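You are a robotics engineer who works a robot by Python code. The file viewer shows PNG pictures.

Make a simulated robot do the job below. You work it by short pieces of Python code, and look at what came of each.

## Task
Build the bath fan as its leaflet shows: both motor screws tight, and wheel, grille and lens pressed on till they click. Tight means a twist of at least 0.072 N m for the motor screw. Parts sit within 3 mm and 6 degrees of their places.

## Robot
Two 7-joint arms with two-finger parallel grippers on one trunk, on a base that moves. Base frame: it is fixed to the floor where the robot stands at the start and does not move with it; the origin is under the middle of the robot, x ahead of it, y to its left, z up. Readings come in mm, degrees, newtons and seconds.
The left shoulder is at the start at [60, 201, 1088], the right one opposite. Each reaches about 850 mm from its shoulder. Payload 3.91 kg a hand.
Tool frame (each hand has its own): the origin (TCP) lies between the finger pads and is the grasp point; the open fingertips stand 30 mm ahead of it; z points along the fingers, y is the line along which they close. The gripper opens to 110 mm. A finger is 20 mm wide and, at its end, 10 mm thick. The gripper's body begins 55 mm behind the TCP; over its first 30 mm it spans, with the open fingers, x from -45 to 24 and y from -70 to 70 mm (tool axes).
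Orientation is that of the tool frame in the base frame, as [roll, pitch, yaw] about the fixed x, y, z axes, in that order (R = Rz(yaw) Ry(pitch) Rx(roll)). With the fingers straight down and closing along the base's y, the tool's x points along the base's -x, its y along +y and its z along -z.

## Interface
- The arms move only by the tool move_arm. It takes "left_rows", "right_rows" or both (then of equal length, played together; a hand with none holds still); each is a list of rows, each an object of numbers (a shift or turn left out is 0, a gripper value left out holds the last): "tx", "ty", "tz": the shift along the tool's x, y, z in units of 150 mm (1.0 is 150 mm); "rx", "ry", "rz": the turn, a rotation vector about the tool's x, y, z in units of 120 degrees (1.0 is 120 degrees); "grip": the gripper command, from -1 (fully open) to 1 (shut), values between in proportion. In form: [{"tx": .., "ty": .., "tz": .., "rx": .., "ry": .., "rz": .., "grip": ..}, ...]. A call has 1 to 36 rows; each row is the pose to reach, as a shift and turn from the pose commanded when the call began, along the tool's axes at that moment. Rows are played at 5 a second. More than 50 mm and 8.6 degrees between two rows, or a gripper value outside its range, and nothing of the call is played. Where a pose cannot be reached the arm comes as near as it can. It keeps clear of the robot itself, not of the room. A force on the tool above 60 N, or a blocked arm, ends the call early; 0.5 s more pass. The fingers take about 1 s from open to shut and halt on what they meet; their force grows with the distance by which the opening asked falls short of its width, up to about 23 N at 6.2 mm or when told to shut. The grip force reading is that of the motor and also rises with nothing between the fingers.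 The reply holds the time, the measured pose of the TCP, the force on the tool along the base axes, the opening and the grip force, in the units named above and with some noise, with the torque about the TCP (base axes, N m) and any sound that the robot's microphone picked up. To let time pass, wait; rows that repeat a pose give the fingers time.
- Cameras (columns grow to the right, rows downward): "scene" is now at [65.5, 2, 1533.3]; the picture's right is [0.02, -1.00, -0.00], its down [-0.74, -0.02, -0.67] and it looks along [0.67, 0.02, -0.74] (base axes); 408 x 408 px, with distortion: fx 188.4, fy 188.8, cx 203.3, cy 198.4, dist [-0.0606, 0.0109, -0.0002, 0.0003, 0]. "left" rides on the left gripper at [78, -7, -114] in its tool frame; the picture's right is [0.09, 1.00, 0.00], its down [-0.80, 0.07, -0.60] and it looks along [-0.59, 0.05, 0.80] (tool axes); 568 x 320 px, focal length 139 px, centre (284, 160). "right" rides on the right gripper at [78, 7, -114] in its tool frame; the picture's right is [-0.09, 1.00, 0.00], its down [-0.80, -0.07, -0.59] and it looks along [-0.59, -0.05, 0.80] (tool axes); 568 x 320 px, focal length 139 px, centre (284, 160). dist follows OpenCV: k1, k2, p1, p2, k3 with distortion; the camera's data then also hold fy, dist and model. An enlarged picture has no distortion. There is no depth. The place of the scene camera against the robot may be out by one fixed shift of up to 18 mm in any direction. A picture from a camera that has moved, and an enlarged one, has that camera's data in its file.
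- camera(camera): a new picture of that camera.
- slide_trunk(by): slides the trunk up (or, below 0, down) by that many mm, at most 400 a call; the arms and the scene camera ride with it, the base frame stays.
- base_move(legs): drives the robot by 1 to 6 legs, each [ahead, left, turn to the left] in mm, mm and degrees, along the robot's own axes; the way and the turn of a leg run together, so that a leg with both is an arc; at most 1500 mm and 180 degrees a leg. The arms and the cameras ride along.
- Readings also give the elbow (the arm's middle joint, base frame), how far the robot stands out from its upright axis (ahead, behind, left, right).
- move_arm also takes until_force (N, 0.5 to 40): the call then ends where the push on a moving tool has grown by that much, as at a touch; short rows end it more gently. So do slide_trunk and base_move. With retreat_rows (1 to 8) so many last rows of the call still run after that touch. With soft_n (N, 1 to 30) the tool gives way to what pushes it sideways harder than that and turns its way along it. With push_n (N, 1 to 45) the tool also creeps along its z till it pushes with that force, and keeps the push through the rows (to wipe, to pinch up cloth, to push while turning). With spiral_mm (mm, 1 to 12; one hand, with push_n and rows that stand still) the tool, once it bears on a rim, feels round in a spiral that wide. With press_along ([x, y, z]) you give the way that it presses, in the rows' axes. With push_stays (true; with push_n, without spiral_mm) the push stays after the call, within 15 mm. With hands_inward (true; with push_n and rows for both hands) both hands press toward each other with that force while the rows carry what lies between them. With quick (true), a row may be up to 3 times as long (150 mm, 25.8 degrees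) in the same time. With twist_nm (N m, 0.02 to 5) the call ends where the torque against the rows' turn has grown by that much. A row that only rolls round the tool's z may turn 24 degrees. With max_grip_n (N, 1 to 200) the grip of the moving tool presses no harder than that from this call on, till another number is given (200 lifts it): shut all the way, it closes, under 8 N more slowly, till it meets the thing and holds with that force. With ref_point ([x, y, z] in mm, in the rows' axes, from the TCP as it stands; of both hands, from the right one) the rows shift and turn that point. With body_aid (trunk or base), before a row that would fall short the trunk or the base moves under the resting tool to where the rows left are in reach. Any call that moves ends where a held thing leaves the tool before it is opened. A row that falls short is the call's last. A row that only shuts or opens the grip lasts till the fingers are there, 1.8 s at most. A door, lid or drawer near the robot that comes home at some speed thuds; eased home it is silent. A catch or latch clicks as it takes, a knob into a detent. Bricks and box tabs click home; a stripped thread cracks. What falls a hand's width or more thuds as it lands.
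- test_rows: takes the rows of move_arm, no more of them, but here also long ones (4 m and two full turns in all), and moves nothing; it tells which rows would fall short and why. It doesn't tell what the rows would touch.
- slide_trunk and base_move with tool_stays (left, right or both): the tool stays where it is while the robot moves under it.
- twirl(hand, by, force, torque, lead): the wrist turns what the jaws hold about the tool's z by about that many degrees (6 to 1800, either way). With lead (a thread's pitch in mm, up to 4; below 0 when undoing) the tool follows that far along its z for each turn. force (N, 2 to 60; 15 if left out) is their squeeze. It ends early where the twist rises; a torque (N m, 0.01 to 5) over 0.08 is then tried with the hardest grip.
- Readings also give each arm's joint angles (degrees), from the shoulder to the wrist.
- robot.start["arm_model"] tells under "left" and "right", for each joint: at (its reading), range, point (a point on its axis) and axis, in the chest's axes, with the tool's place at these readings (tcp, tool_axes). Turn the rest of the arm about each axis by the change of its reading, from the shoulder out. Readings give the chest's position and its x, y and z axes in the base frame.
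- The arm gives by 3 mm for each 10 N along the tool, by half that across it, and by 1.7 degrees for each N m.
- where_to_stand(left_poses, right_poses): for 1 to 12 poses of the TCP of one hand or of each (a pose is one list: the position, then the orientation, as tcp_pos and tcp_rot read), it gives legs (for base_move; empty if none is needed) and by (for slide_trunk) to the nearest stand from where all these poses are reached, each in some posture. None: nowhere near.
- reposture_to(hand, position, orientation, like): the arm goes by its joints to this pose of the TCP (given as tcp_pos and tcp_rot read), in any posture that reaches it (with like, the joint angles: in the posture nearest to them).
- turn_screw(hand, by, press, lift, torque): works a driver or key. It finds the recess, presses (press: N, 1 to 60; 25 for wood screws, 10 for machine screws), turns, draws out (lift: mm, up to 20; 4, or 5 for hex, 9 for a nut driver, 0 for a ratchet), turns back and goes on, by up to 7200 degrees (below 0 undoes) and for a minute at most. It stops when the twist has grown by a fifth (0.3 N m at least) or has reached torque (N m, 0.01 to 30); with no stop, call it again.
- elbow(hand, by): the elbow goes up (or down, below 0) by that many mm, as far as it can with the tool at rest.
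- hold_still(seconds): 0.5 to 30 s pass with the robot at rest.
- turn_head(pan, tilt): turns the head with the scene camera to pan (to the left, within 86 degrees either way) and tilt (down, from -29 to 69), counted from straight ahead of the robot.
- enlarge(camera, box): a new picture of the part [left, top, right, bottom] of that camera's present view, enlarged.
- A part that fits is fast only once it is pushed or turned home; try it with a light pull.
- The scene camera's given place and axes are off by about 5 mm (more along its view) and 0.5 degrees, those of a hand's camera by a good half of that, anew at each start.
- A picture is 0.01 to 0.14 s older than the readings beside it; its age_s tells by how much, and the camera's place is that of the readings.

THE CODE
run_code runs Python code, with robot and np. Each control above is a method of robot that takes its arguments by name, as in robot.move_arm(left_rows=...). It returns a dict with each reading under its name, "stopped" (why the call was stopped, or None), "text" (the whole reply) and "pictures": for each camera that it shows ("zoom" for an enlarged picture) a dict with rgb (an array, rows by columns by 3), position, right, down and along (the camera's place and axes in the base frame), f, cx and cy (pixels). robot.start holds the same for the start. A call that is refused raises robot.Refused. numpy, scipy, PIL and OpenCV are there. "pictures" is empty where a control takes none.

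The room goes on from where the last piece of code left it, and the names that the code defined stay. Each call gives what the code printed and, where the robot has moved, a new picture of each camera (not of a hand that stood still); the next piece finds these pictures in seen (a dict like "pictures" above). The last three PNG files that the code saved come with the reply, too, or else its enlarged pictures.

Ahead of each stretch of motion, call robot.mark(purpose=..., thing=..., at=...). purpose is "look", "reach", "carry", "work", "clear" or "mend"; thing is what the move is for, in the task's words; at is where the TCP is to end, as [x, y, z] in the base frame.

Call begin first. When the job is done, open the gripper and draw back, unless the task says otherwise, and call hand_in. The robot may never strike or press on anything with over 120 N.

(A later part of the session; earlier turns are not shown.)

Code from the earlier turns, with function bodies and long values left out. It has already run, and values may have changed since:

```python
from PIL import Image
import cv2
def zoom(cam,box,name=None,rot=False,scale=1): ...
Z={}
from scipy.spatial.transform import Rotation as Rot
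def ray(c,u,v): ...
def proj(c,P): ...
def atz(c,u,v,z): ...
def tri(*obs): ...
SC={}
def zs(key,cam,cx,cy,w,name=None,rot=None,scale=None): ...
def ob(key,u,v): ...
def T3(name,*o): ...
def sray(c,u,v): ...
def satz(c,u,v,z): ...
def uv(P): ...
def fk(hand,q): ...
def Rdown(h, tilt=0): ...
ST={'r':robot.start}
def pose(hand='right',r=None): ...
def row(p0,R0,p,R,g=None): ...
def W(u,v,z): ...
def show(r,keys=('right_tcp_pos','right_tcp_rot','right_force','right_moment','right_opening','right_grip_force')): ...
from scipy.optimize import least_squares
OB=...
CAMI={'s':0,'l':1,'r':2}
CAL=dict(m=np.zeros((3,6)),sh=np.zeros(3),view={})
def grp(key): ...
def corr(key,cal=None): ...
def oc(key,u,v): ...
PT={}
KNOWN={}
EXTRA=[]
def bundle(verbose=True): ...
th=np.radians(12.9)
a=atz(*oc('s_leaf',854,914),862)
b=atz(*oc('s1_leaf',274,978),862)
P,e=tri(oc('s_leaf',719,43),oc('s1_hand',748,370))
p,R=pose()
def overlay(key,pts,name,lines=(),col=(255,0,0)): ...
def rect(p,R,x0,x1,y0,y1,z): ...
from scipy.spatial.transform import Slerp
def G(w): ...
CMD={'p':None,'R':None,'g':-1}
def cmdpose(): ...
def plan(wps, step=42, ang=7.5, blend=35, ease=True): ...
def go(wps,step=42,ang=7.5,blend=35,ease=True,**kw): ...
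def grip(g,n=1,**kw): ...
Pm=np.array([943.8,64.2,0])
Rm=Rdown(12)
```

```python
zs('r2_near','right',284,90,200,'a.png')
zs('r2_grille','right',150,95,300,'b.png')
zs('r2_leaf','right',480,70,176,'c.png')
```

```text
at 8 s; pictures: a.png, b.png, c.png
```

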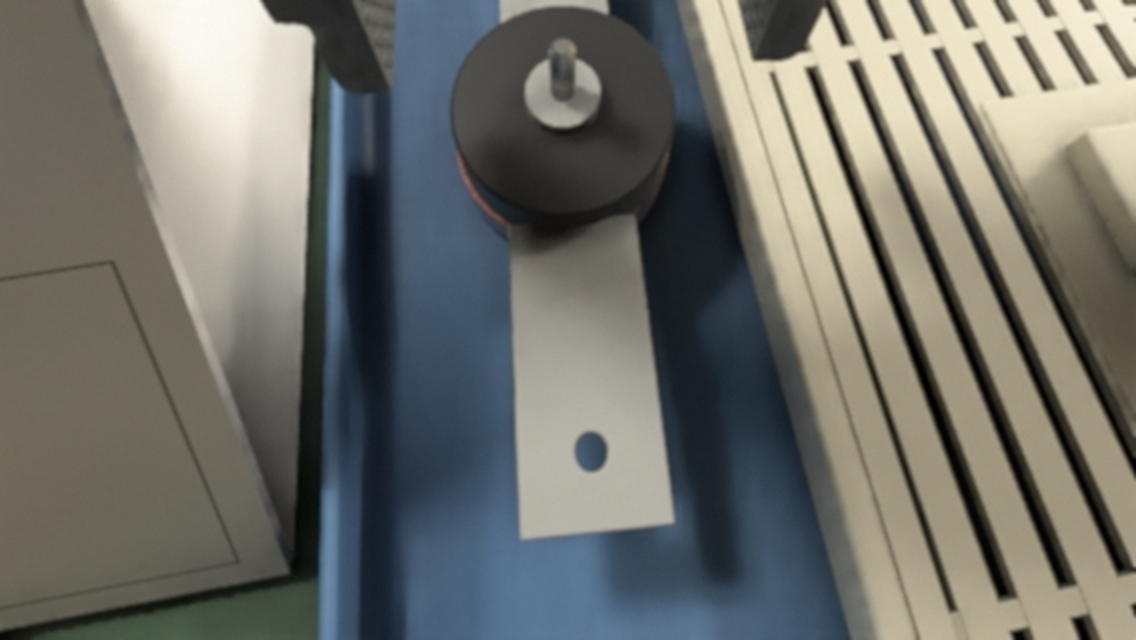

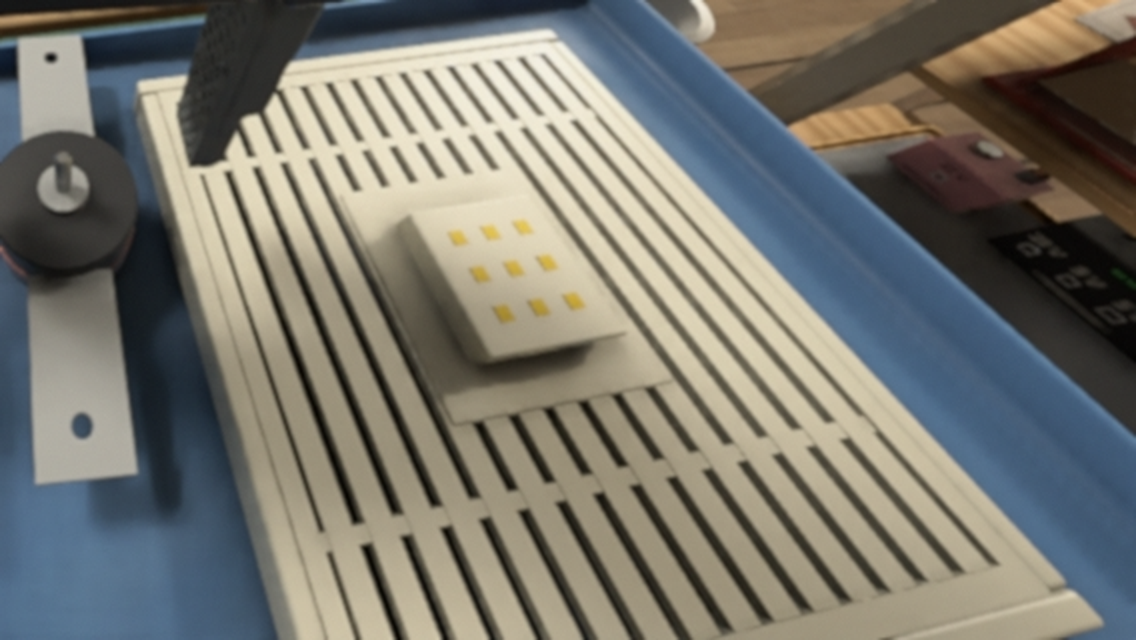

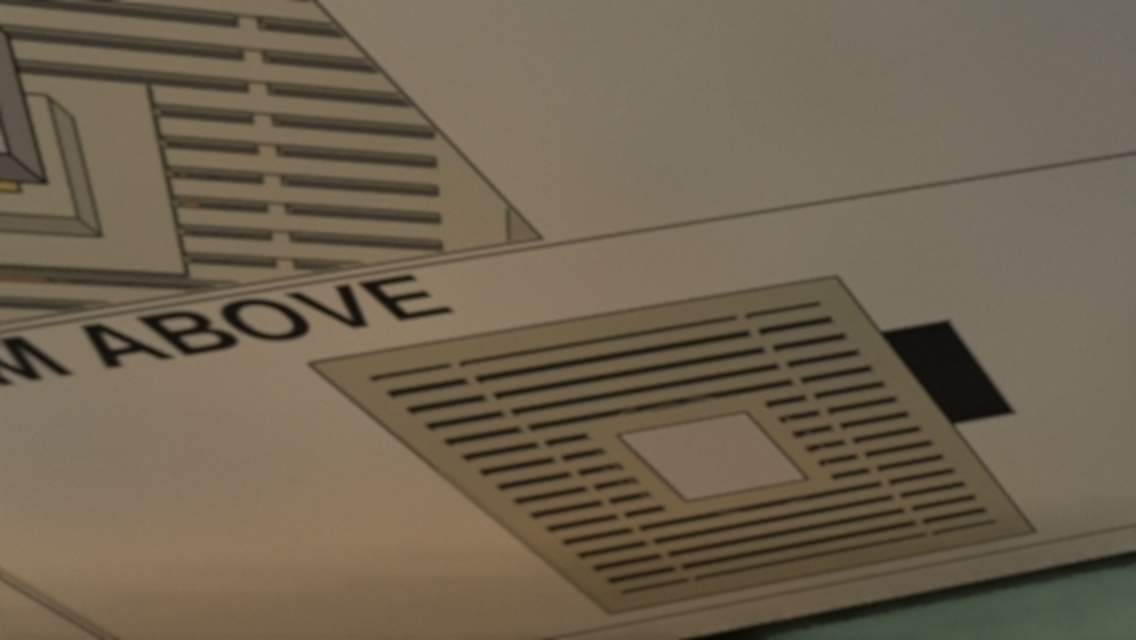

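```python
zs('r2_shaft','right',285,130,60,'a.png')
zs('s2_wheel','scene',282,213,50,'b.png')
zs('s2_leaf','scene',142,155,104,'c.png')
```

```text
at 8 s; pictures: a.png, b.png, c.png
```

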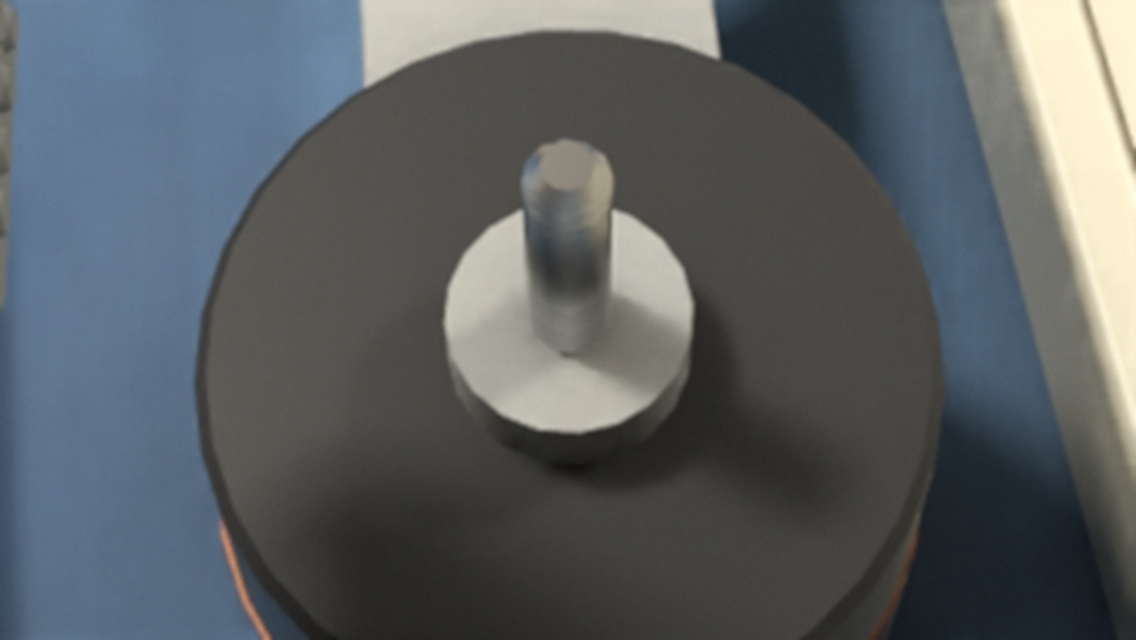

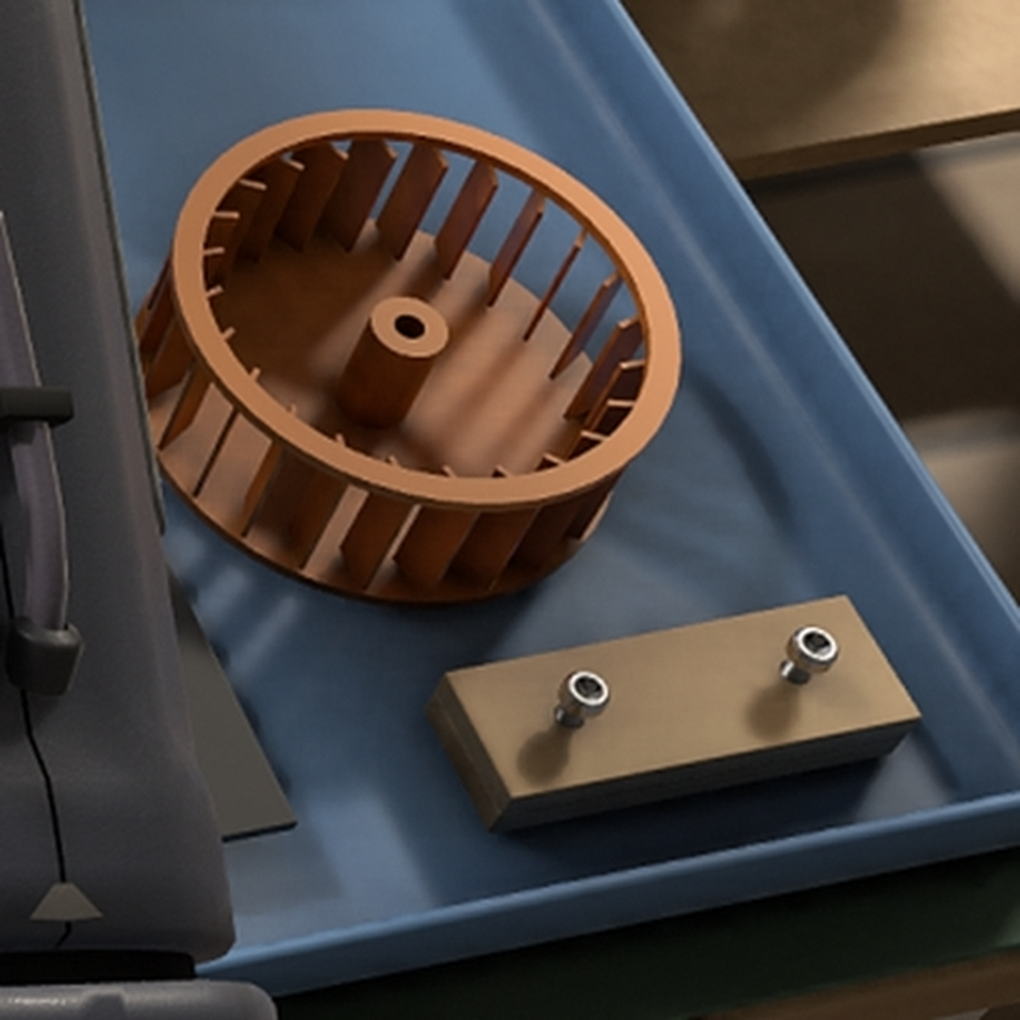

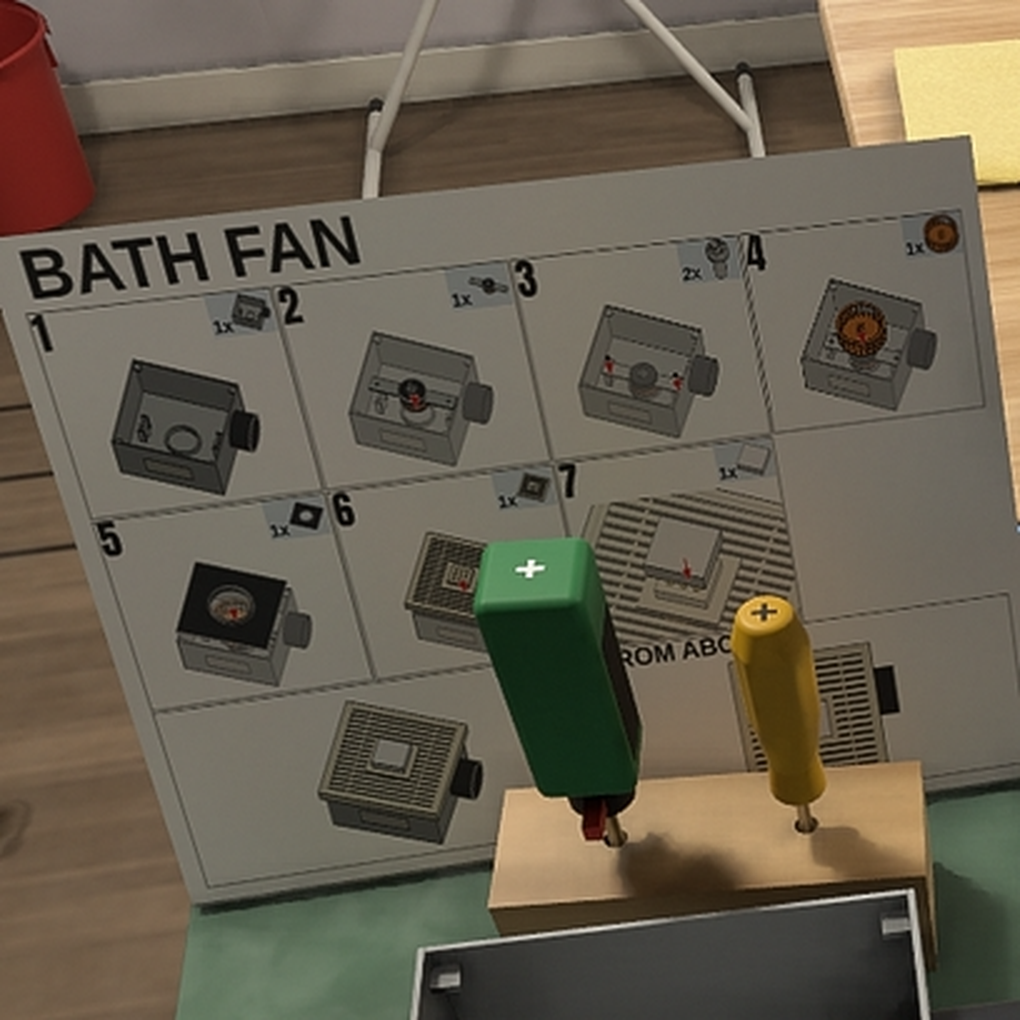

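```python
def add(**k):
    for n,l in k.items(): OB.setdefault(n,[]).extend(l if isinstance(l,list) else [l])
add(mh_near=[('r2_near',591,451),('s2_motor',514,714)],mh_far=[('r2_motor',544,122),('s2_motor',449,430)],mtip=[('r2_shaft',567,165)],mcollar=[('r2_shaft',569,314),('s2_motor',481,532)],
 led=('r2_grille',513,268),hub=('s2_wheel',409,326),screw1=('s2_wheel',587,688),screw2=('s2_wheel',816,644),plFR=('s2_wheel',297,823),gtop=('s2_leaf',530,569),ytop=('s2_leaf',764,611),hBR=('s2_leaf',914,889),hBL=('s2_leaf',416,948))
EXTRA+=[lambda P,c:(P['mh_near'][2]-P['mh_far'][2])/.2,lambda P,c:(P['bossL'][2]-P['bossR'][2])/.1,lambda P,c:(P['screw1'][2]-P['screw2'][2])/.1,
 lambda P,c:np.array([P[a][2]-P['hFL'][2] for a in('hFR','hBR','hBL')])/.2,
 lambda P,c:(np.linalg.norm(P['mh_near']-P['mh_far'])-np.linalg.norm(P['bossL']-P['bossR']))/.1]
bundle(['mh_near','mh_far','mtip','mcollar','bossL','bossR','hFL','led','hub','screw1','screw2','gtop','tabR'])
def hdg(a,b): d=b-a; return np.degrees(np.arctan2(d[1],d[0]))
print(hdg(PT['mh_near'],PT['mh_far']),np.linalg.norm(PT['mh_near']-PT['mh_far']),hdg(PT['bossR'],PT['bossL']))
print(ST['r']['text'])
```

```text
cost 25.0 n 138
[[-2.32  1.08 -3.36  0.35 -0.28 -0.11]
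 [ 0.21 -0.85  0.36 -0.03  0.04  0.13]
 [-0.93  1.02 -0.    0.05  0.14 -0.08]] [-0.2 -0.4  0.6] sd right [1.3  1.39 1.79 0.11 0.08 0.11]
mh_near [876.9  50.  894.3] [1.2 1.3 2.1] [0.6, 0.3, 0.3, 0.4, 0.3, 0.2]
mh_far [1017.9   79.9  894.3] [1.5 1.4 2.1] [0.1, 0.2, 0.1, 0.1]
mtip [946.9  64.7 932.7] [1.4 1.3 2.2] [0.3, 0.4, 1.5, 0.1]
mcollar [947.1  64.8 909.1] [1.4 1.3 2.2] [0.3, 0.3, 0.2, 0.0, 0.1]
bossL [549.4 295.4 894. ] [1.3 1.1 2.2] [0.3, 0.4, 0.2, 0.1]
bossR [581.8 154.9 894. ] [1.2 1.  2.2] [0.1, 0.3, 0.2, 0.5]
hFL [446.2 299.7 963.9] [1.2 1.  2.1] [0.3, 0.2, 0.3, 0.4, 0.9]
led [941.6 -95.6 898. ] [1.4 1.4 2.2] [0.2, 0.2, 0.3, 0.3]
hub [ 716.  -242.3  893.1] [1.8 1.5 2.5] [0.2, 0.1, 0.4, 0.1]
screw1 [ 630.7 -264.4  888.1] [1.5 1.5 2.4] [0.1, 0.6, 0.3, 0.3]
screw2 [ 644.5 -312.4  888.1] [1.6 1.6 2.4] [0.3, 0.3, 0.0, 0.2]
gtop [ 732.7  293.1 1085.7] [1.7 1.2 2.1] [0.1, 0.2, 0.2]
tabR [ 605.1 -383.3  856.3] [1.7 1.8 2.6] [0.2, 0.8, 0.6]
11.978834945651242 144.14064519432196 102.97167388187773
time_s: 7.7
left_tcp_pos: [374.2, 434.4, 1129.8]
left_tcp_rot: [180.0, -0.1, -140.2]
left_force: [0.2, 0.2, -0.3]
left_moment: [-0.02, -0.03, -0.02]
left_opening: 109.9
left_grip_force: 0.1
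left_joint angles: [-20.5, 13.7, -1.8, 96.8, -19.0, 76.9, 24.3]
left_elbow: [78.1, 353.3, 1406.3]
right_tcp_pos: [943.0, 63.2, 973.6]
right_tcp_rot: [-180.0, 0.1, -167.9]
right_force: [-0.2, -0.2, 0.3]
right_moment: [-0.01, 0.0, -0.02]
right_opening: 70.1
right_grip_force: 0.0
right_joint angles: [22.8, 58.9, -2.0, 29.3, -16.7, 83.6, 4.6]
right_elbow: [640.2, -27.8, 1216.2]
right joints allow a turn about the tool's z of: [170.0, -180.0]
trunk travel left (down, up): [-532.0, 58.0]
robot x, y, heading: [158.7, 43.4, 39.7]
stands out: [664.0, 287.0, 357.0, 550.0]
chest position: [159.8, 47.9, 1087.1]
chest axes: [[0.7686, 0.6397, -0.0021], [-0.6397, 0.7686, 0.0006], [0.002, 0.0009, 1.0]]
head pan, tilt: [-35.9, 52.0]
at 8 s; pictures: none, as the robot has not moved
```

```python
robot.mark(purpose='reach',thing='motor',at=[947.3,64.9,913])
r=go([([947.8,65.5,912.3],Rm)],step=20)
if not r['stopped']: r=grip(1)
zs('r3_held','right',284,125,260,'a.png')
```

```text
5 rows
stopped: None {'tcp_pos': [947.3, 64.7, 916.1], 'tcp_rot': [-179.9, 0.1, -167.9], 'force': [-0.4, 0.0, 5.5], 'moment': [-0.25, -0.01, 0.02], 'opening': 70.1, 'grip_force': 0.0}
   right joints allow a turn about the tool's z of : [170.0, -180.0]
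  err [-0.5 -0.8  3.8]
stopped: None {'tcp_pos': [947.8, 64.8, 916.2], 'tcp_rot': [-179.9, 0.2, -168.0], 'force': [0.9, -0.2, 6.1], 'moment': [0.07, 0.1, 0.02], 'opening': 55.5, 'grip_force': 22.7}
   left_mean force : [-0.11, -0.24, 0.05]
   right_mean force : [-0.29, -0.05, 5.3]
   right joints allow a turn about the tool's z of : [170.0, -180.0]
at 10 s; pictures: scene, right, a.png
```

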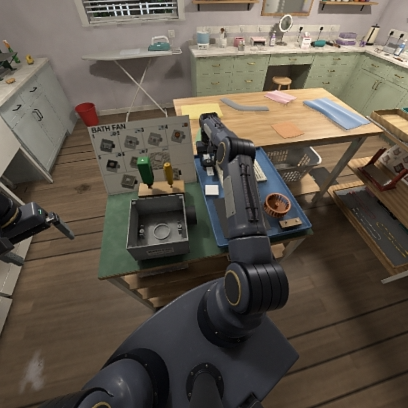

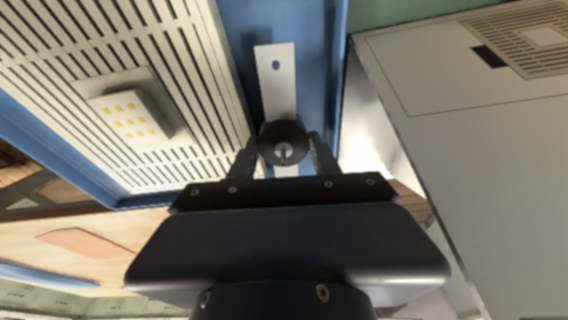

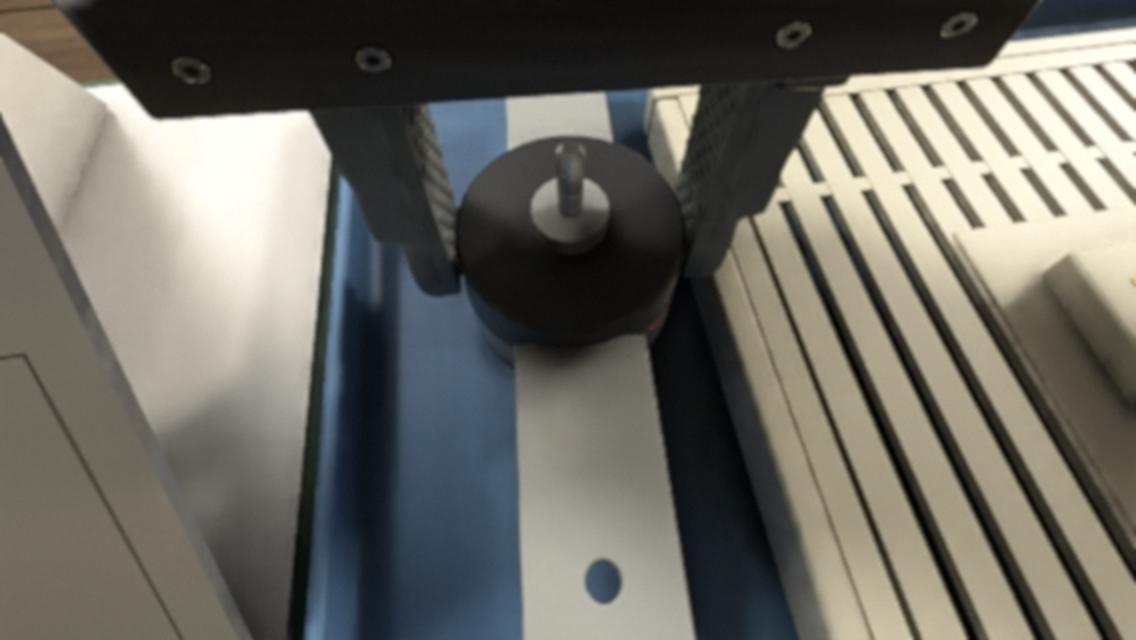

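```python
pg,Rg=pose()
for n,(u,v) in dict(mh_near=(603,581),mcollar=(570,209),mtip=(571,149)).items(): print(n,atz(*oc('r3_held',u,v),PT[n][2]).round(1),PT[n].round(1))
HC=(PT['bossL']+PT['bossR'])/2; print(HC)
Rh=Rdown(103)
robot.mark(purpose='carry',thing='motor',at=[HC[0],HC[1],918])
r=go([([947.3,63,975],Rm),(W(810,-165,1040),Rdown(20)),(W(640,-90,1065),Rdown(68)),([HC[0],HC[1],1060],Rh),([HC[0],HC[1],950],Rh)],blend=45)
zs('r4_held','right',284,115,284,'a.png')
zs('s4_hous','scene',160,226,72,'b.png')
zs('l4_hous','left',140,85,160,'c.png')
```

```text
mh_near [876.7  47.8 894.3] [876.9  50.  894.3]
mcollar [947.6  62.7 909.1] [947.1  64.8 909.1]
mtip [947.1  62.6 932.7] [946.9  64.7 932.7]
[565.59103241 225.15171942 893.98638894]
21 rows
stopped: None {'tcp_pos': [565.1, 223.4, 951.5], 'tcp_rot': [-179.9, 0.1, -77.2], 'force': [-0.3, 0.4, -5.0], 'moment': [-0.01, -0.01, -0.01], 'opening': 55.5, 'grip_force': 23.2}
   right joints allow a turn about the tool's z of : [270.0, -170.0]
  err [-0.5 -1.8  1.5]
at 15 s; pictures: scene, right, a.png, b.png, c.png
```

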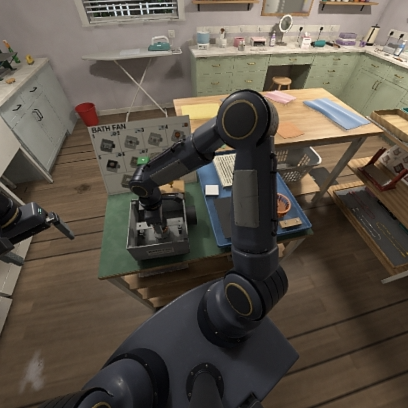

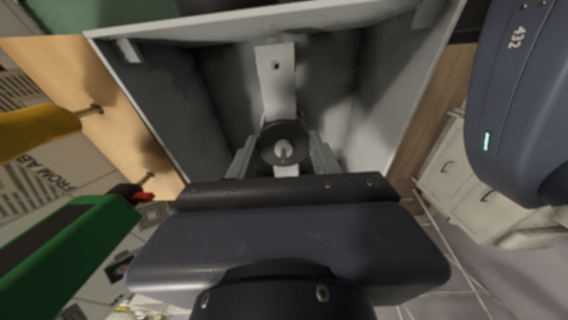

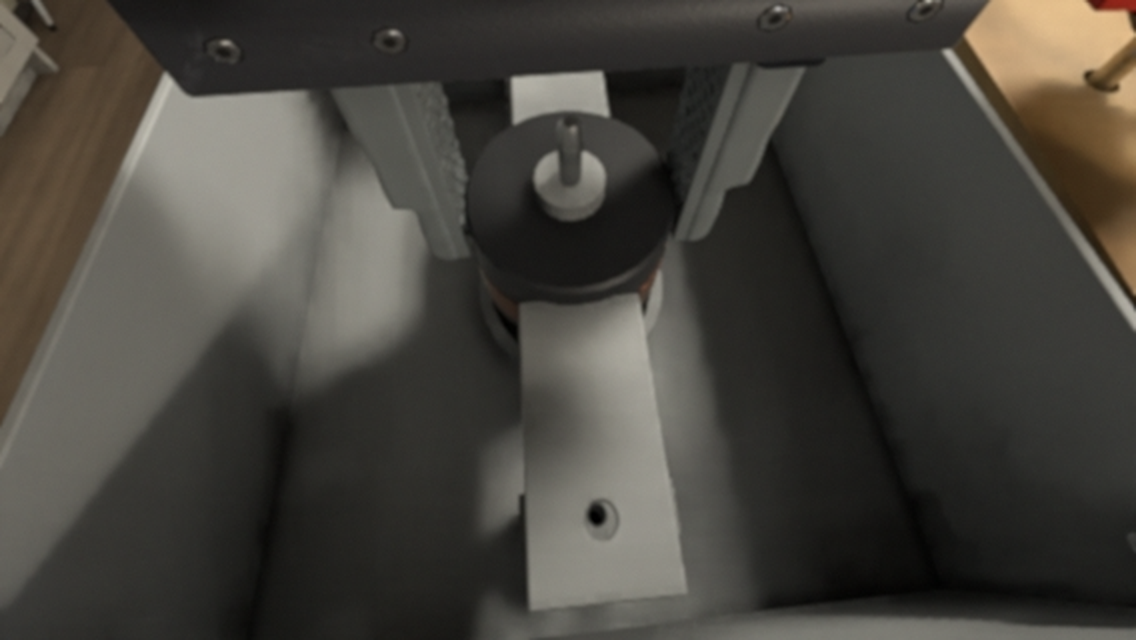

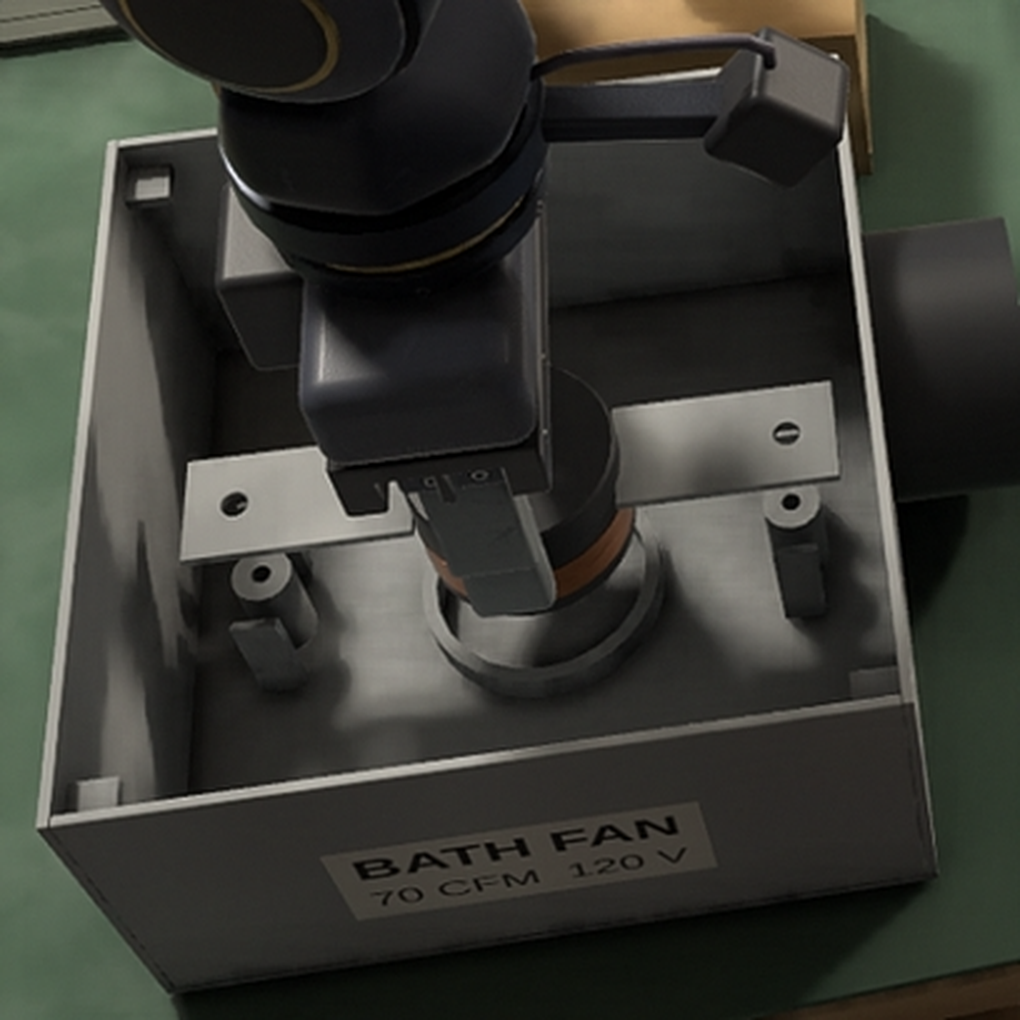

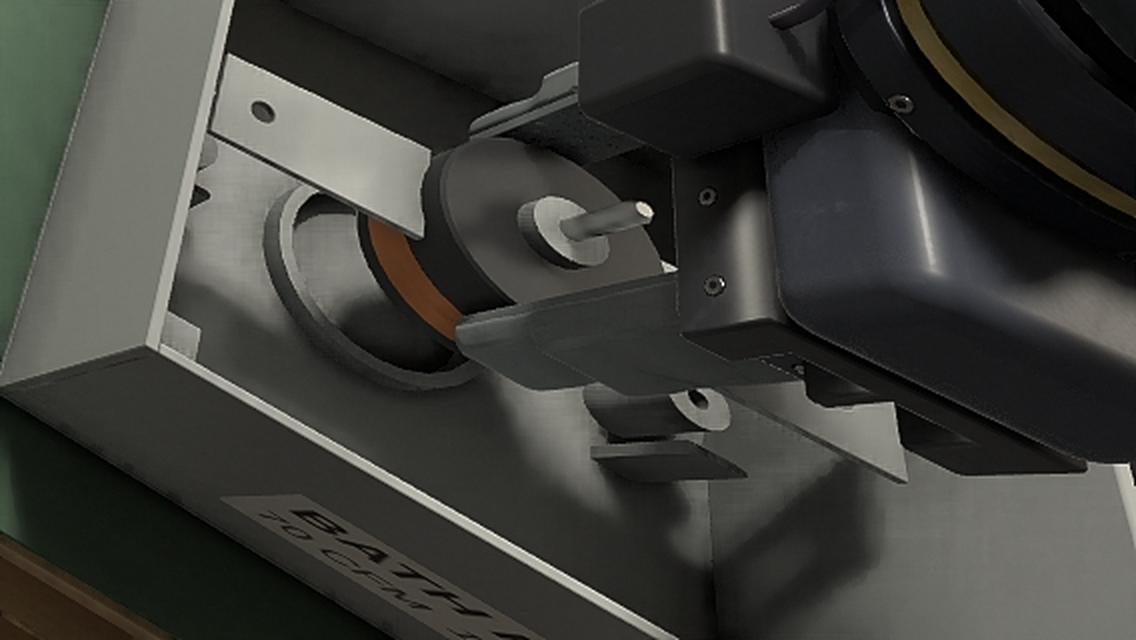

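```python
p4,R4=pose()
add(m4R=[('r4_held',601,520),('s4_hous',786,433)],m4L=[('s4_hous',234,503),('l4_hous',263,111)],m4tip=[('r4_held',569,122),('l4_hous',644,210)],m4col=[('r4_held',570,178),('l4_hous',570,230)],
    bossR=[('r4_held',596,515),('s4_hous',791,501),('l4_hous',699,400)],bossL=[('s4_hous',261,573)],hFL=[('s4_hous',37,828),('l4_hous',146,347)],hFR=[('s4_hous',915,701)],hBL=[('s4_hous',108,142)],ghole=('r4_held',1102,81))
EXTRA+=[lambda P,c:np.array([(R4.T@(P[k]-p4))[1] for k in('m4tip','m4col')])/.4, lambda P,c:(np.linalg.norm(P['m4R']-P['m4L'])-np.linalg.norm(P['bossL']-P['bossR']))/.1]
bundle(['m4R','m4L','m4tip','m4col','bossL','bossR','hFL','mcollar'])
for k in ['m4R','m4L','m4tip','m4col']: print(k,(R4.T@(PT[k]-p4)).round(1))
print('need',(PT['bossR']-PT['m4R']).round(1),(PT['bossL']-PT['m4L']).round(1),hdg(PT['m4R'],PT['m4L']),hdg(PT['bossR'],PT['bossL']))
```

```text
cost 29.2 n 163
[[-2.04  1.41 -3.66  0.37 -0.29 -0.18]
 [-0.07 -0.98  0.46  0.01  0.03  0.04]
 [-0.69  1.32  0.1   0.1   0.14 -0.17]] [-0.1 -0.3  0.3] sd right [0.45 1.2  1.55 0.1  0.07 0.08]
m4R [581.4 152.2 930.2] [0.5 0.5 2.3] [0.0, 0.0]
m4L [549.7 292.9 930.4] [0.7 0.6 2.1] [0.1, 0.1]
m4tip [565.3 222.6 968.3] [0.3 0.6 1.9] [0.0, 0.0]
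m4col [565.4 222.6 945.1] [0.3 0.6 1.9] [0.2, 0.1]
bossL [549.1 295.2 893.4] [0.5 0.6 2. ] [0.2, 0.5, 0.3, 0.1, 0.1]
bossR [581.6 154.7 893.4] [0.4 0.5 2. ] [0.1, 0.4, 0.3, 0.3, 0.1, 0.2, 0.3]
hFL [445.7 299.4 963.5] [0.4 0.6 1.9] [0.4, 0.2, 0.1, 0.5, 0.5, 0.3, 0.4]
mcollar [947.5  65.  908.5] [0.7 0.6 2.1] [0.2, 0.3, 0.0, 0.0, 0.1]
m4R [73.1 -0.1 21.1]
m4L [-71.2  -0.3  21.3]
m4tip [  0.8  -0.  -16.8]
m4col [ 0.8 -0.2  6.4]
need [  0.2   2.5 -36.8] [ -0.6   2.3 -36.9] 102.70054984599605 103.04132072357872
at 15 s; pictures: none, as the robot has not moved
```

```python
Rh=Rdown(103.3); c=CMD['p']+[-0.2,2.4,0]
robot.mark(purpose='carry',thing='motor',at=[564.9,225.8,917])
r=go([([c[0],c[1],936],Rh),([c[0],c[1],912.5],Rh)],step=5,ease=False,until_force=7)
zs('r5_held','right',284,100,200,'a.png')
zs('s5_hous','scene',160,226,72,'b.png')
```

```text
8 rows
stopped: stopped in row 8 (right hand): the force on the tool changed by as much as was asked; the commanded pose now lies on the row's line, as far along as the tool got {'tcp_pos': [565.0, 228.1, 918.9], 'tcp_rot': [-179.9, 0.1, -76.8], 'force': [-0.3, -0.1, -4.3], 'moment': [-0.05, 0.0, 0.0], 'opening': 55.5, 'grip_force': 23.2}
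   right joints allow a turn about the tool's z of : [270.0, -170.0]
   stopped in row 8 (right hand) : the force on the tool changed by as much as was asked; the commanded pose now lies on the row's line, as far along as the tool got
at 18 s; pictures: scene, right, a.png, b.png
```

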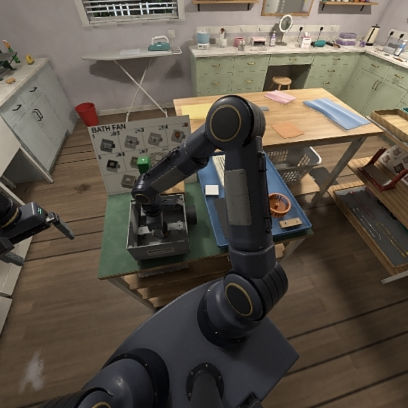

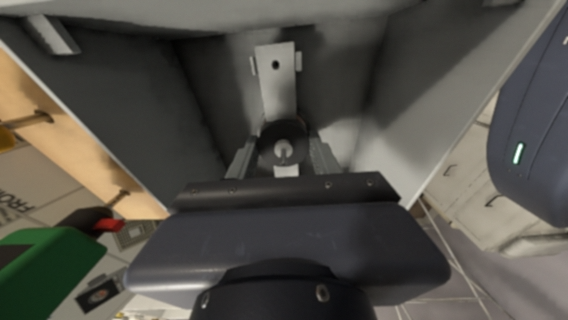

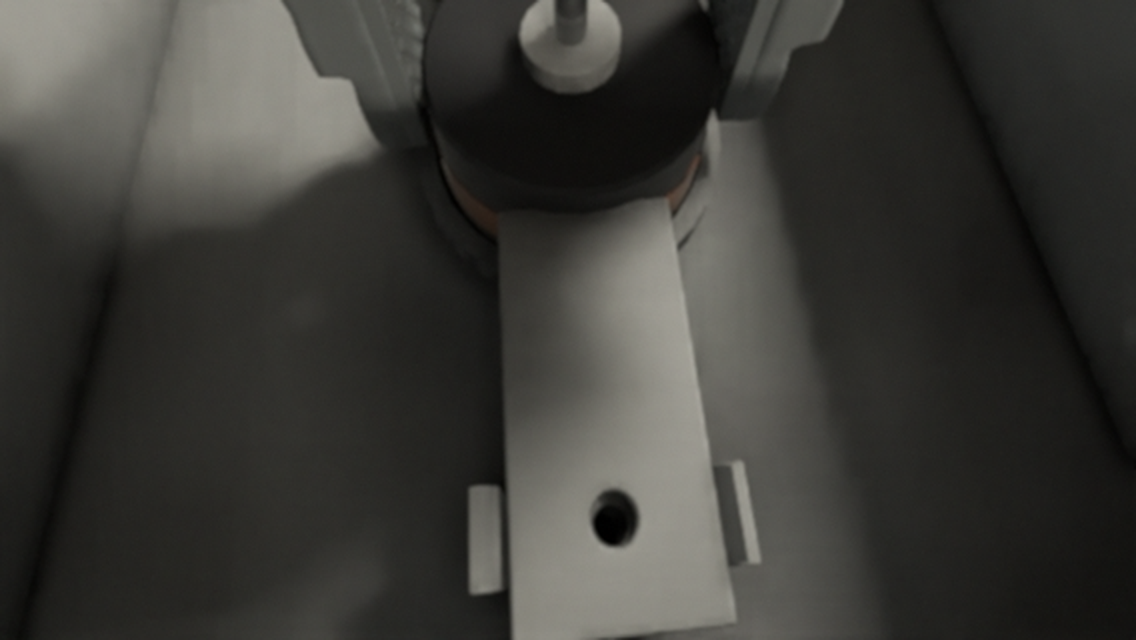

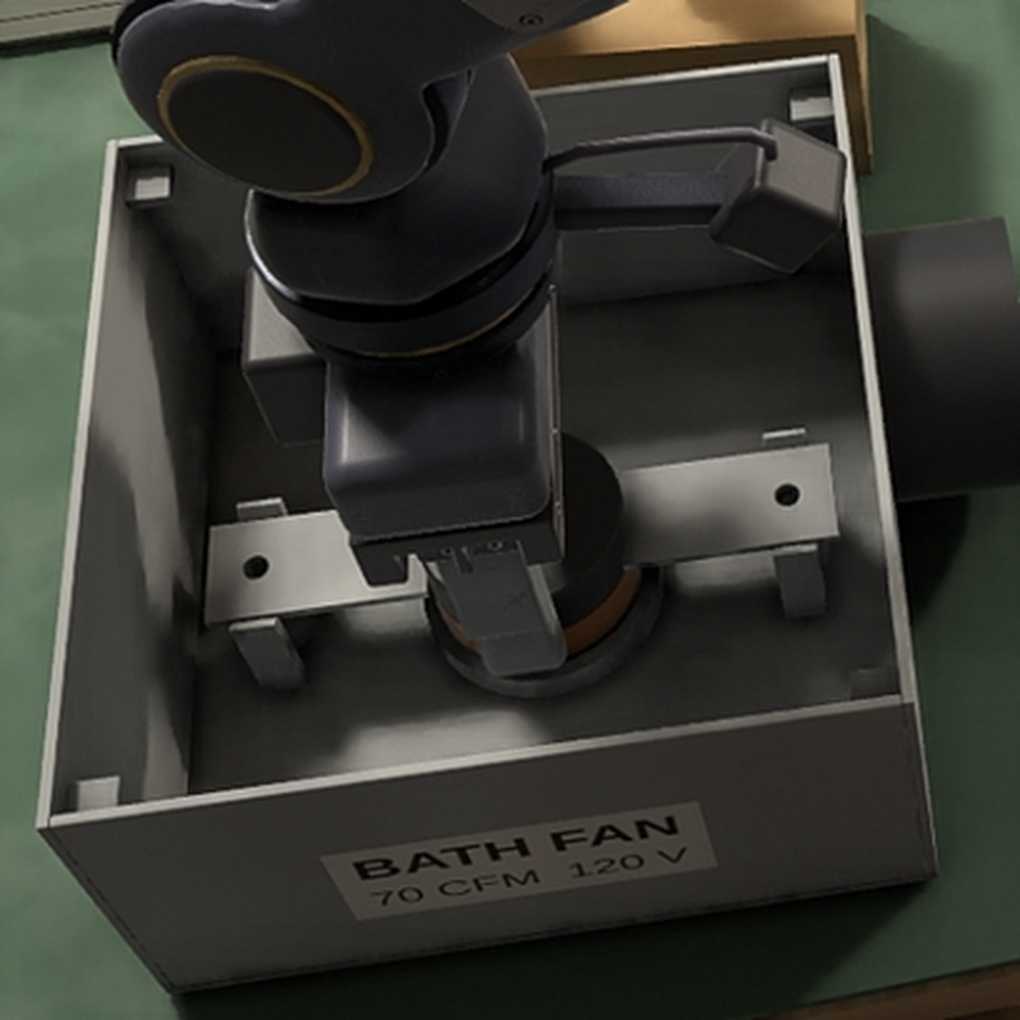

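```python
for k in Z:
    if k[0] in 'sl' and k[1]!='_' or k[:2] in('r2',): print(k,Z[k]['position'],Z[k]['along'])
zs('s5_drv','scene',146,178,50,'a.png')
zs('l5_drv','left',120,185,140,'b.png')
zs('r5_drv','right',75,240,200,'c.png')
```

```text
s1_hous [ 225.4   33.8 1526.8] [ 0.6135  0.0408 -0.7886]
l1_hous [ 317.7  382.  1244.8] [ 0.4203  0.4181 -0.8053]
s1_leaf [ 225.4   33.8 1526.8] [ 0.6135  0.0408 -0.7886]
l1_leaf [ 317.7  382.  1244.8] [ 0.4203  0.4181 -0.8053]
s1_drv [ 225.4   33.8 1526.8] [ 0.6135  0.0408 -0.7886]
s1_motor [ 225.4   33.8 1526.8] [ 0.6135  0.0408 -0.7886]
l1_motor [ 317.7  382.  1244.8] [ 0.4203  0.4181 -0.8053]
s1_hand [ 225.4   33.8 1526.8] [ 0.6135  0.0408 -0.7886]
l1_top [ 317.7  382.  1244.8] [ 0.4203  0.4181 -0.8053]
r2_motor [ 866.2   54.2 1086. ] [ 0.5916  0.0724 -0.803 ]
s2_motor [ 226.8   33.9 1526.7] [ 0.6128  0.0407 -0.7892]
r2_near [ 866.2   54.2 1086. ] [ 0.5916  0.0724 -0.803 ]
r2_grille [ 866.2   54.2 1086. ] [ 0.5916  0.0724 -0.803 ]
r2_leaf [ 866.2   54.2 1086. ] [ 0.5916  0.0724 -0.803 ]
r2_shaft [ 866.2   54.2 1086. ] [ 0.5916  0.0724 -0.803 ]
s2_wheel [ 226.8   33.9 1526.7] [ 0.6128  0.0407 -0.7892]
s2_leaf [ 226.8   33.9 1526.7] [ 0.6128  0.0407 -0.7892]
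s4_hous [ 226.    34.4 1527. ] [ 0.6132  0.0404 -0.7889]
l4_hous [ 317.5  381.5 1242.8] [ 0.4199  0.4182 -0.8055]
s5_hous [ 226.    34.5 1526.9] [ 0.6132  0.0404 -0.7889]
at 18 s; pictures: a.png, b.png, c.png
```

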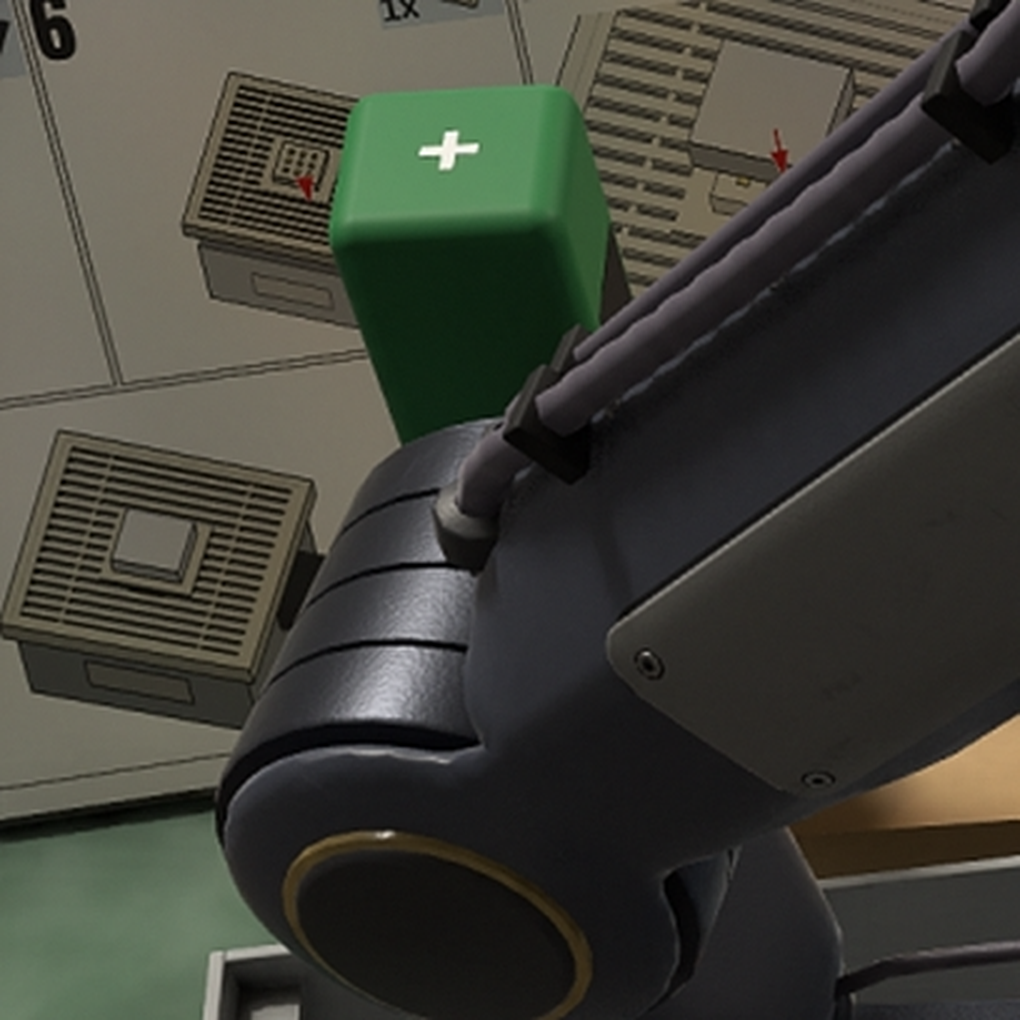

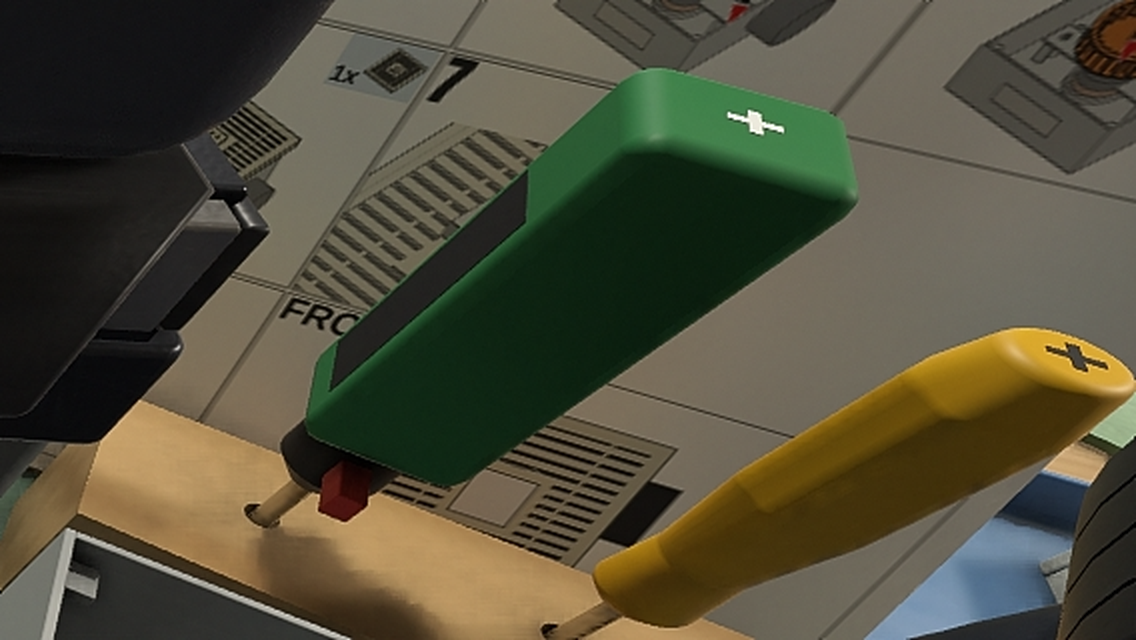

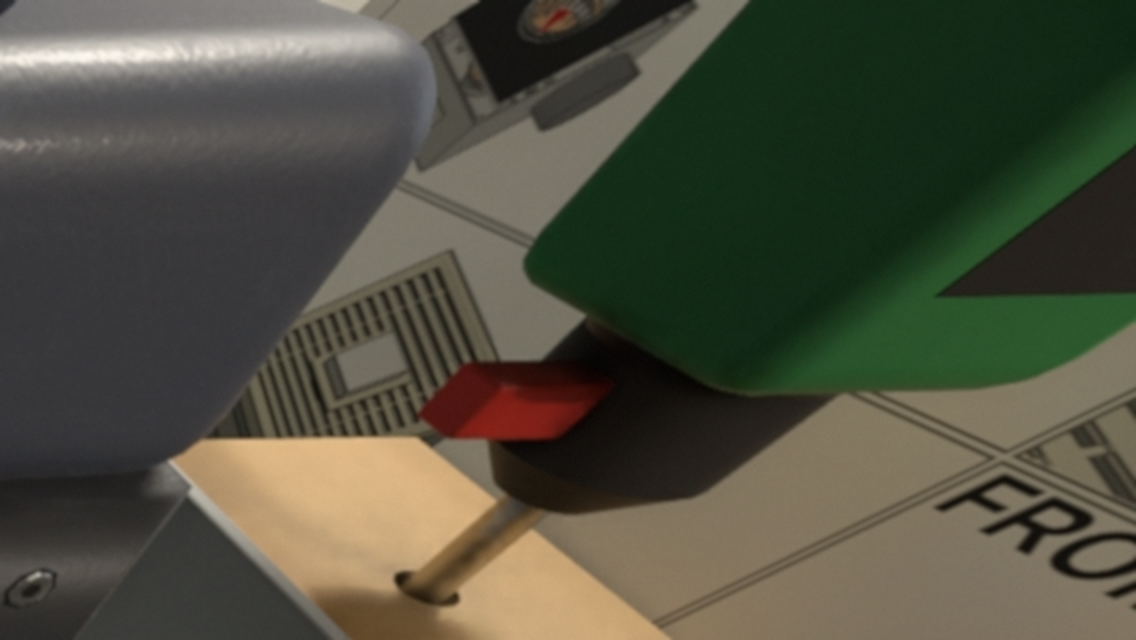

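```python
add(gtop=[('s5_drv',449,150),('l5_drv',755,122)],ghole=[('l5_drv',262,515),('r5_drv',427,588)],ytop=('l5_drv',1076,357),hBL=[('l5_drv',67,526),('s5_drv',210,952),('s5_hous',108,142)],hFL=('s5_hous',37,828),hFR=('s5_hous',915,701),hBR=('s5_hous',838,54),stFL=[('l5_drv',79,511),('r5_drv',160,440)][:1])
import inspect
def bundle(verbose=True):
    names=list(OB); groups=sorted({grp(o[0]) for n in names for o in OB[n]}); keys=sorted({o[0] for n in names for o in OB[n]})
    x0=np.concatenate([CAL['m'].ravel(),CAL['sh']]+[CAL['view'].get(g,np.zeros(6)) for g in groups]+[PT[n] if n in PT else tri(*[oc(*o) for o in OB[n]])[0] for n in names])
    byk={k:[(n,ob(*o)[1:]) for n in names for o in OB[n] if o[0]==k] for k in keys}
    UV={k:np.array([x[1] for x in byk[k]]) for k in keys}; cache={}
    def un(x):
        cal=dict(m=x[:18].reshape(3,6),sh=x[18:21],view={g:x[21+6*i:27+6*i] for i,g in enumerate(groups)})
        return cal,dict(zip(names,x[21+6*len(groups):].reshape(-1,3)))
    def res(x):
        cal,P=un(x); r=[]
        for k in keys:
            h=cal['m'][CAMI[k[0]]].tobytes()+cal['sh'].tobytes()+cal['view'][grp(k)].tobytes()
            if k not in cache or cache[k][0]!=h: cache[k]=(h,corr(k,cal))
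            r+=list(((proj(cache[k][1],[P[n] for n,_ in byk[k]])-UV[k])/0.5).ravel())
        for n in KNOWN: r+=list((P[n]-KNOWN[n][0])/KNOWN[n][1])
        for f in EXTRA: r+=list(np.atleast_1d(f(P,cal)))
        r+=list(cal['m'][0]/[4,4,6,.4,.4,.4])+list((cal['m'][1:]/[2,2,3,.25,.25,.25]).ravel())+list(cal['sh']/8)
        for g in groups: r+=list(cal['view'][g]/([1.2,1.2,.8,.07,.07,.15] if len(g)==1 else [.8,.8,.8,.07,.07,.07]))
        return np.array(r)
    s=least_squares(res,x0,loss='soft_l1',f_scale=2.,max_nfev=12); cal,P=un(s.x); CAL.update(cal); PT.update(P)
    sd=np.sqrt(np.diag(np.linalg.pinv(s.jac.T@s.jac)))
    print('cost',round(s.cost,1),'n',len(s.fun)-len(s.x),'right',cal['m'][2].round(2),'sd',sd[12:18].round(2))
    sdp=dict(zip(names,sd[21+6*len(groups):].reshape(-1,3)))
    for n in (names if verbose is True else verbose or []):
        print(n,P[n].round(1),sdp[n].round(1),[round(float(np.linalg.norm(proj(corr(o[0]),P[n])-ob(*o)[1:])),1) for o in OB[n]])
# the right camera's nominal place in the tool frame, so that each picture gives its own tool pose
c=Z['r4_held']; print(R4.T@(c['position']-p4))
c0=robot.start['pictures']['right']; p0,R0=pose('right',robot.start); print(R0.T@(c0['position']-p0))
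Tc=R0.T@(c0['position']-p0); Rc_=R0.T@np.array([c0['right'],c0['down'],c0['along']]).T
def toolof(key,cal=None):
    cal=cal or CAL; c=Z[key]; R=np.array([c['right'],c['down'],c['along']]).T@Rc_.T; pos=c['position']
    w=cal['view'].get(grp(key),np.zeros(6)); R=Rot.from_rotvec(np.radians(w[3:])).as_matrix()@R
    return pos+w[:3]-R@Tc,R
def intool(key,P,cal=None): p,R=toolof(key,cal); return R.T@(P-p)
EXTRA[5]=lambda P,c:np.array([intool('r4_held',P[k],c)[1] for k in('m4tip','m4col')])/.3
add(m5R=[('r5_held',614,518),('s5_hous',787,494)])
bundle(['gtop','ghole','ytop','yhole','bossL','bossR','m5R'])
print(toolof('r5_held')[0],toolof('r4_held')[0])
z=PT['gtop'][2]
print('cross',hdg(atz(*oc('s5_drv',479,148),z),atz(*oc('s5_drv',419,152),z)),hdg(atz(*oc('l5_drv',783,130),z),atz(*oc('l5_drv',727,115),z)))
print('edge',hdg(atz(*oc('s5_drv',550,85),z),atz(*oc('s5_drv',375,93),z)),hdg(atz(*oc('l5_drv',825,110),z),atz(*oc('l5_drv',675,70),z)),hdg(PT['yhole'],PT['ghole']))
print('m5L',atz(*oc('s5_hous',256,566),PT['m5R'][2]))
g=PT['gtop'];Rd=Rdown(99.5)
overlay('l5_drv',[g],'a.png',[rect(g,Rd,-20,20,-18,18,z) for z in (3,118)])
overlay('s5_drv',[g],'b.png',[rect(g,Rd,-20,20,-18,18,z) for z in (3,118)])
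```

```text
[  78.49130912    7.32222264 -113.55011866]
[  78.92185948    6.12454861 -112.9       ]
cost 49.1 n 188 right [ 0.23  1.12 -0.05  0.14  0.15 -0.17] sd [0.32 1.22 1.61 0.11 0.09 0.09]
gtop [ 731.6  293.3 1085.3] [0.8 0.8 1.9] [0.1, 0.2, 0.2, 0.1, 0.1]
ghole [732.6 295.  929.4] [0.8 0.9 2. ] [0.5, 0.4, 0.1, 0.2, 0.3, 0.1]
ytop [ 747.   211.2 1055.4] [0.8 0.8 1.9] [0.2, 0.1, 0.1, 0.4, 0.3, 0.2]
yhole [746.8 211.2 929.5] [0.8 0.8 2. ] [0.0, 0.2, 0.4]
bossL [548.3 295.4 894.2] [0.6 0.8 2. ] [0.2, 0.4, 0.2, 0.1, 0.1]
bossR [580.8 155.2 894.2] [0.6 0.7 2. ] [0.1, 0.3, 0.2, 0.4, 0.1, 0.2, 0.2]
m5R [581.5 156.  897.1] [0.7 0.7 2.4] [0.0, 0.0]
[564.52531183 227.88159774 918.18228332] [564.19549149 224.83795243 952.69771554]
cross 100.0737557649186 99.72089150552127
edge 98.26042227934833 98.72216277476795 99.62155837418705
m5L [548.87297804 296.26657214 897.05731696]
at 18 s; pictures: a.png, b.png
```

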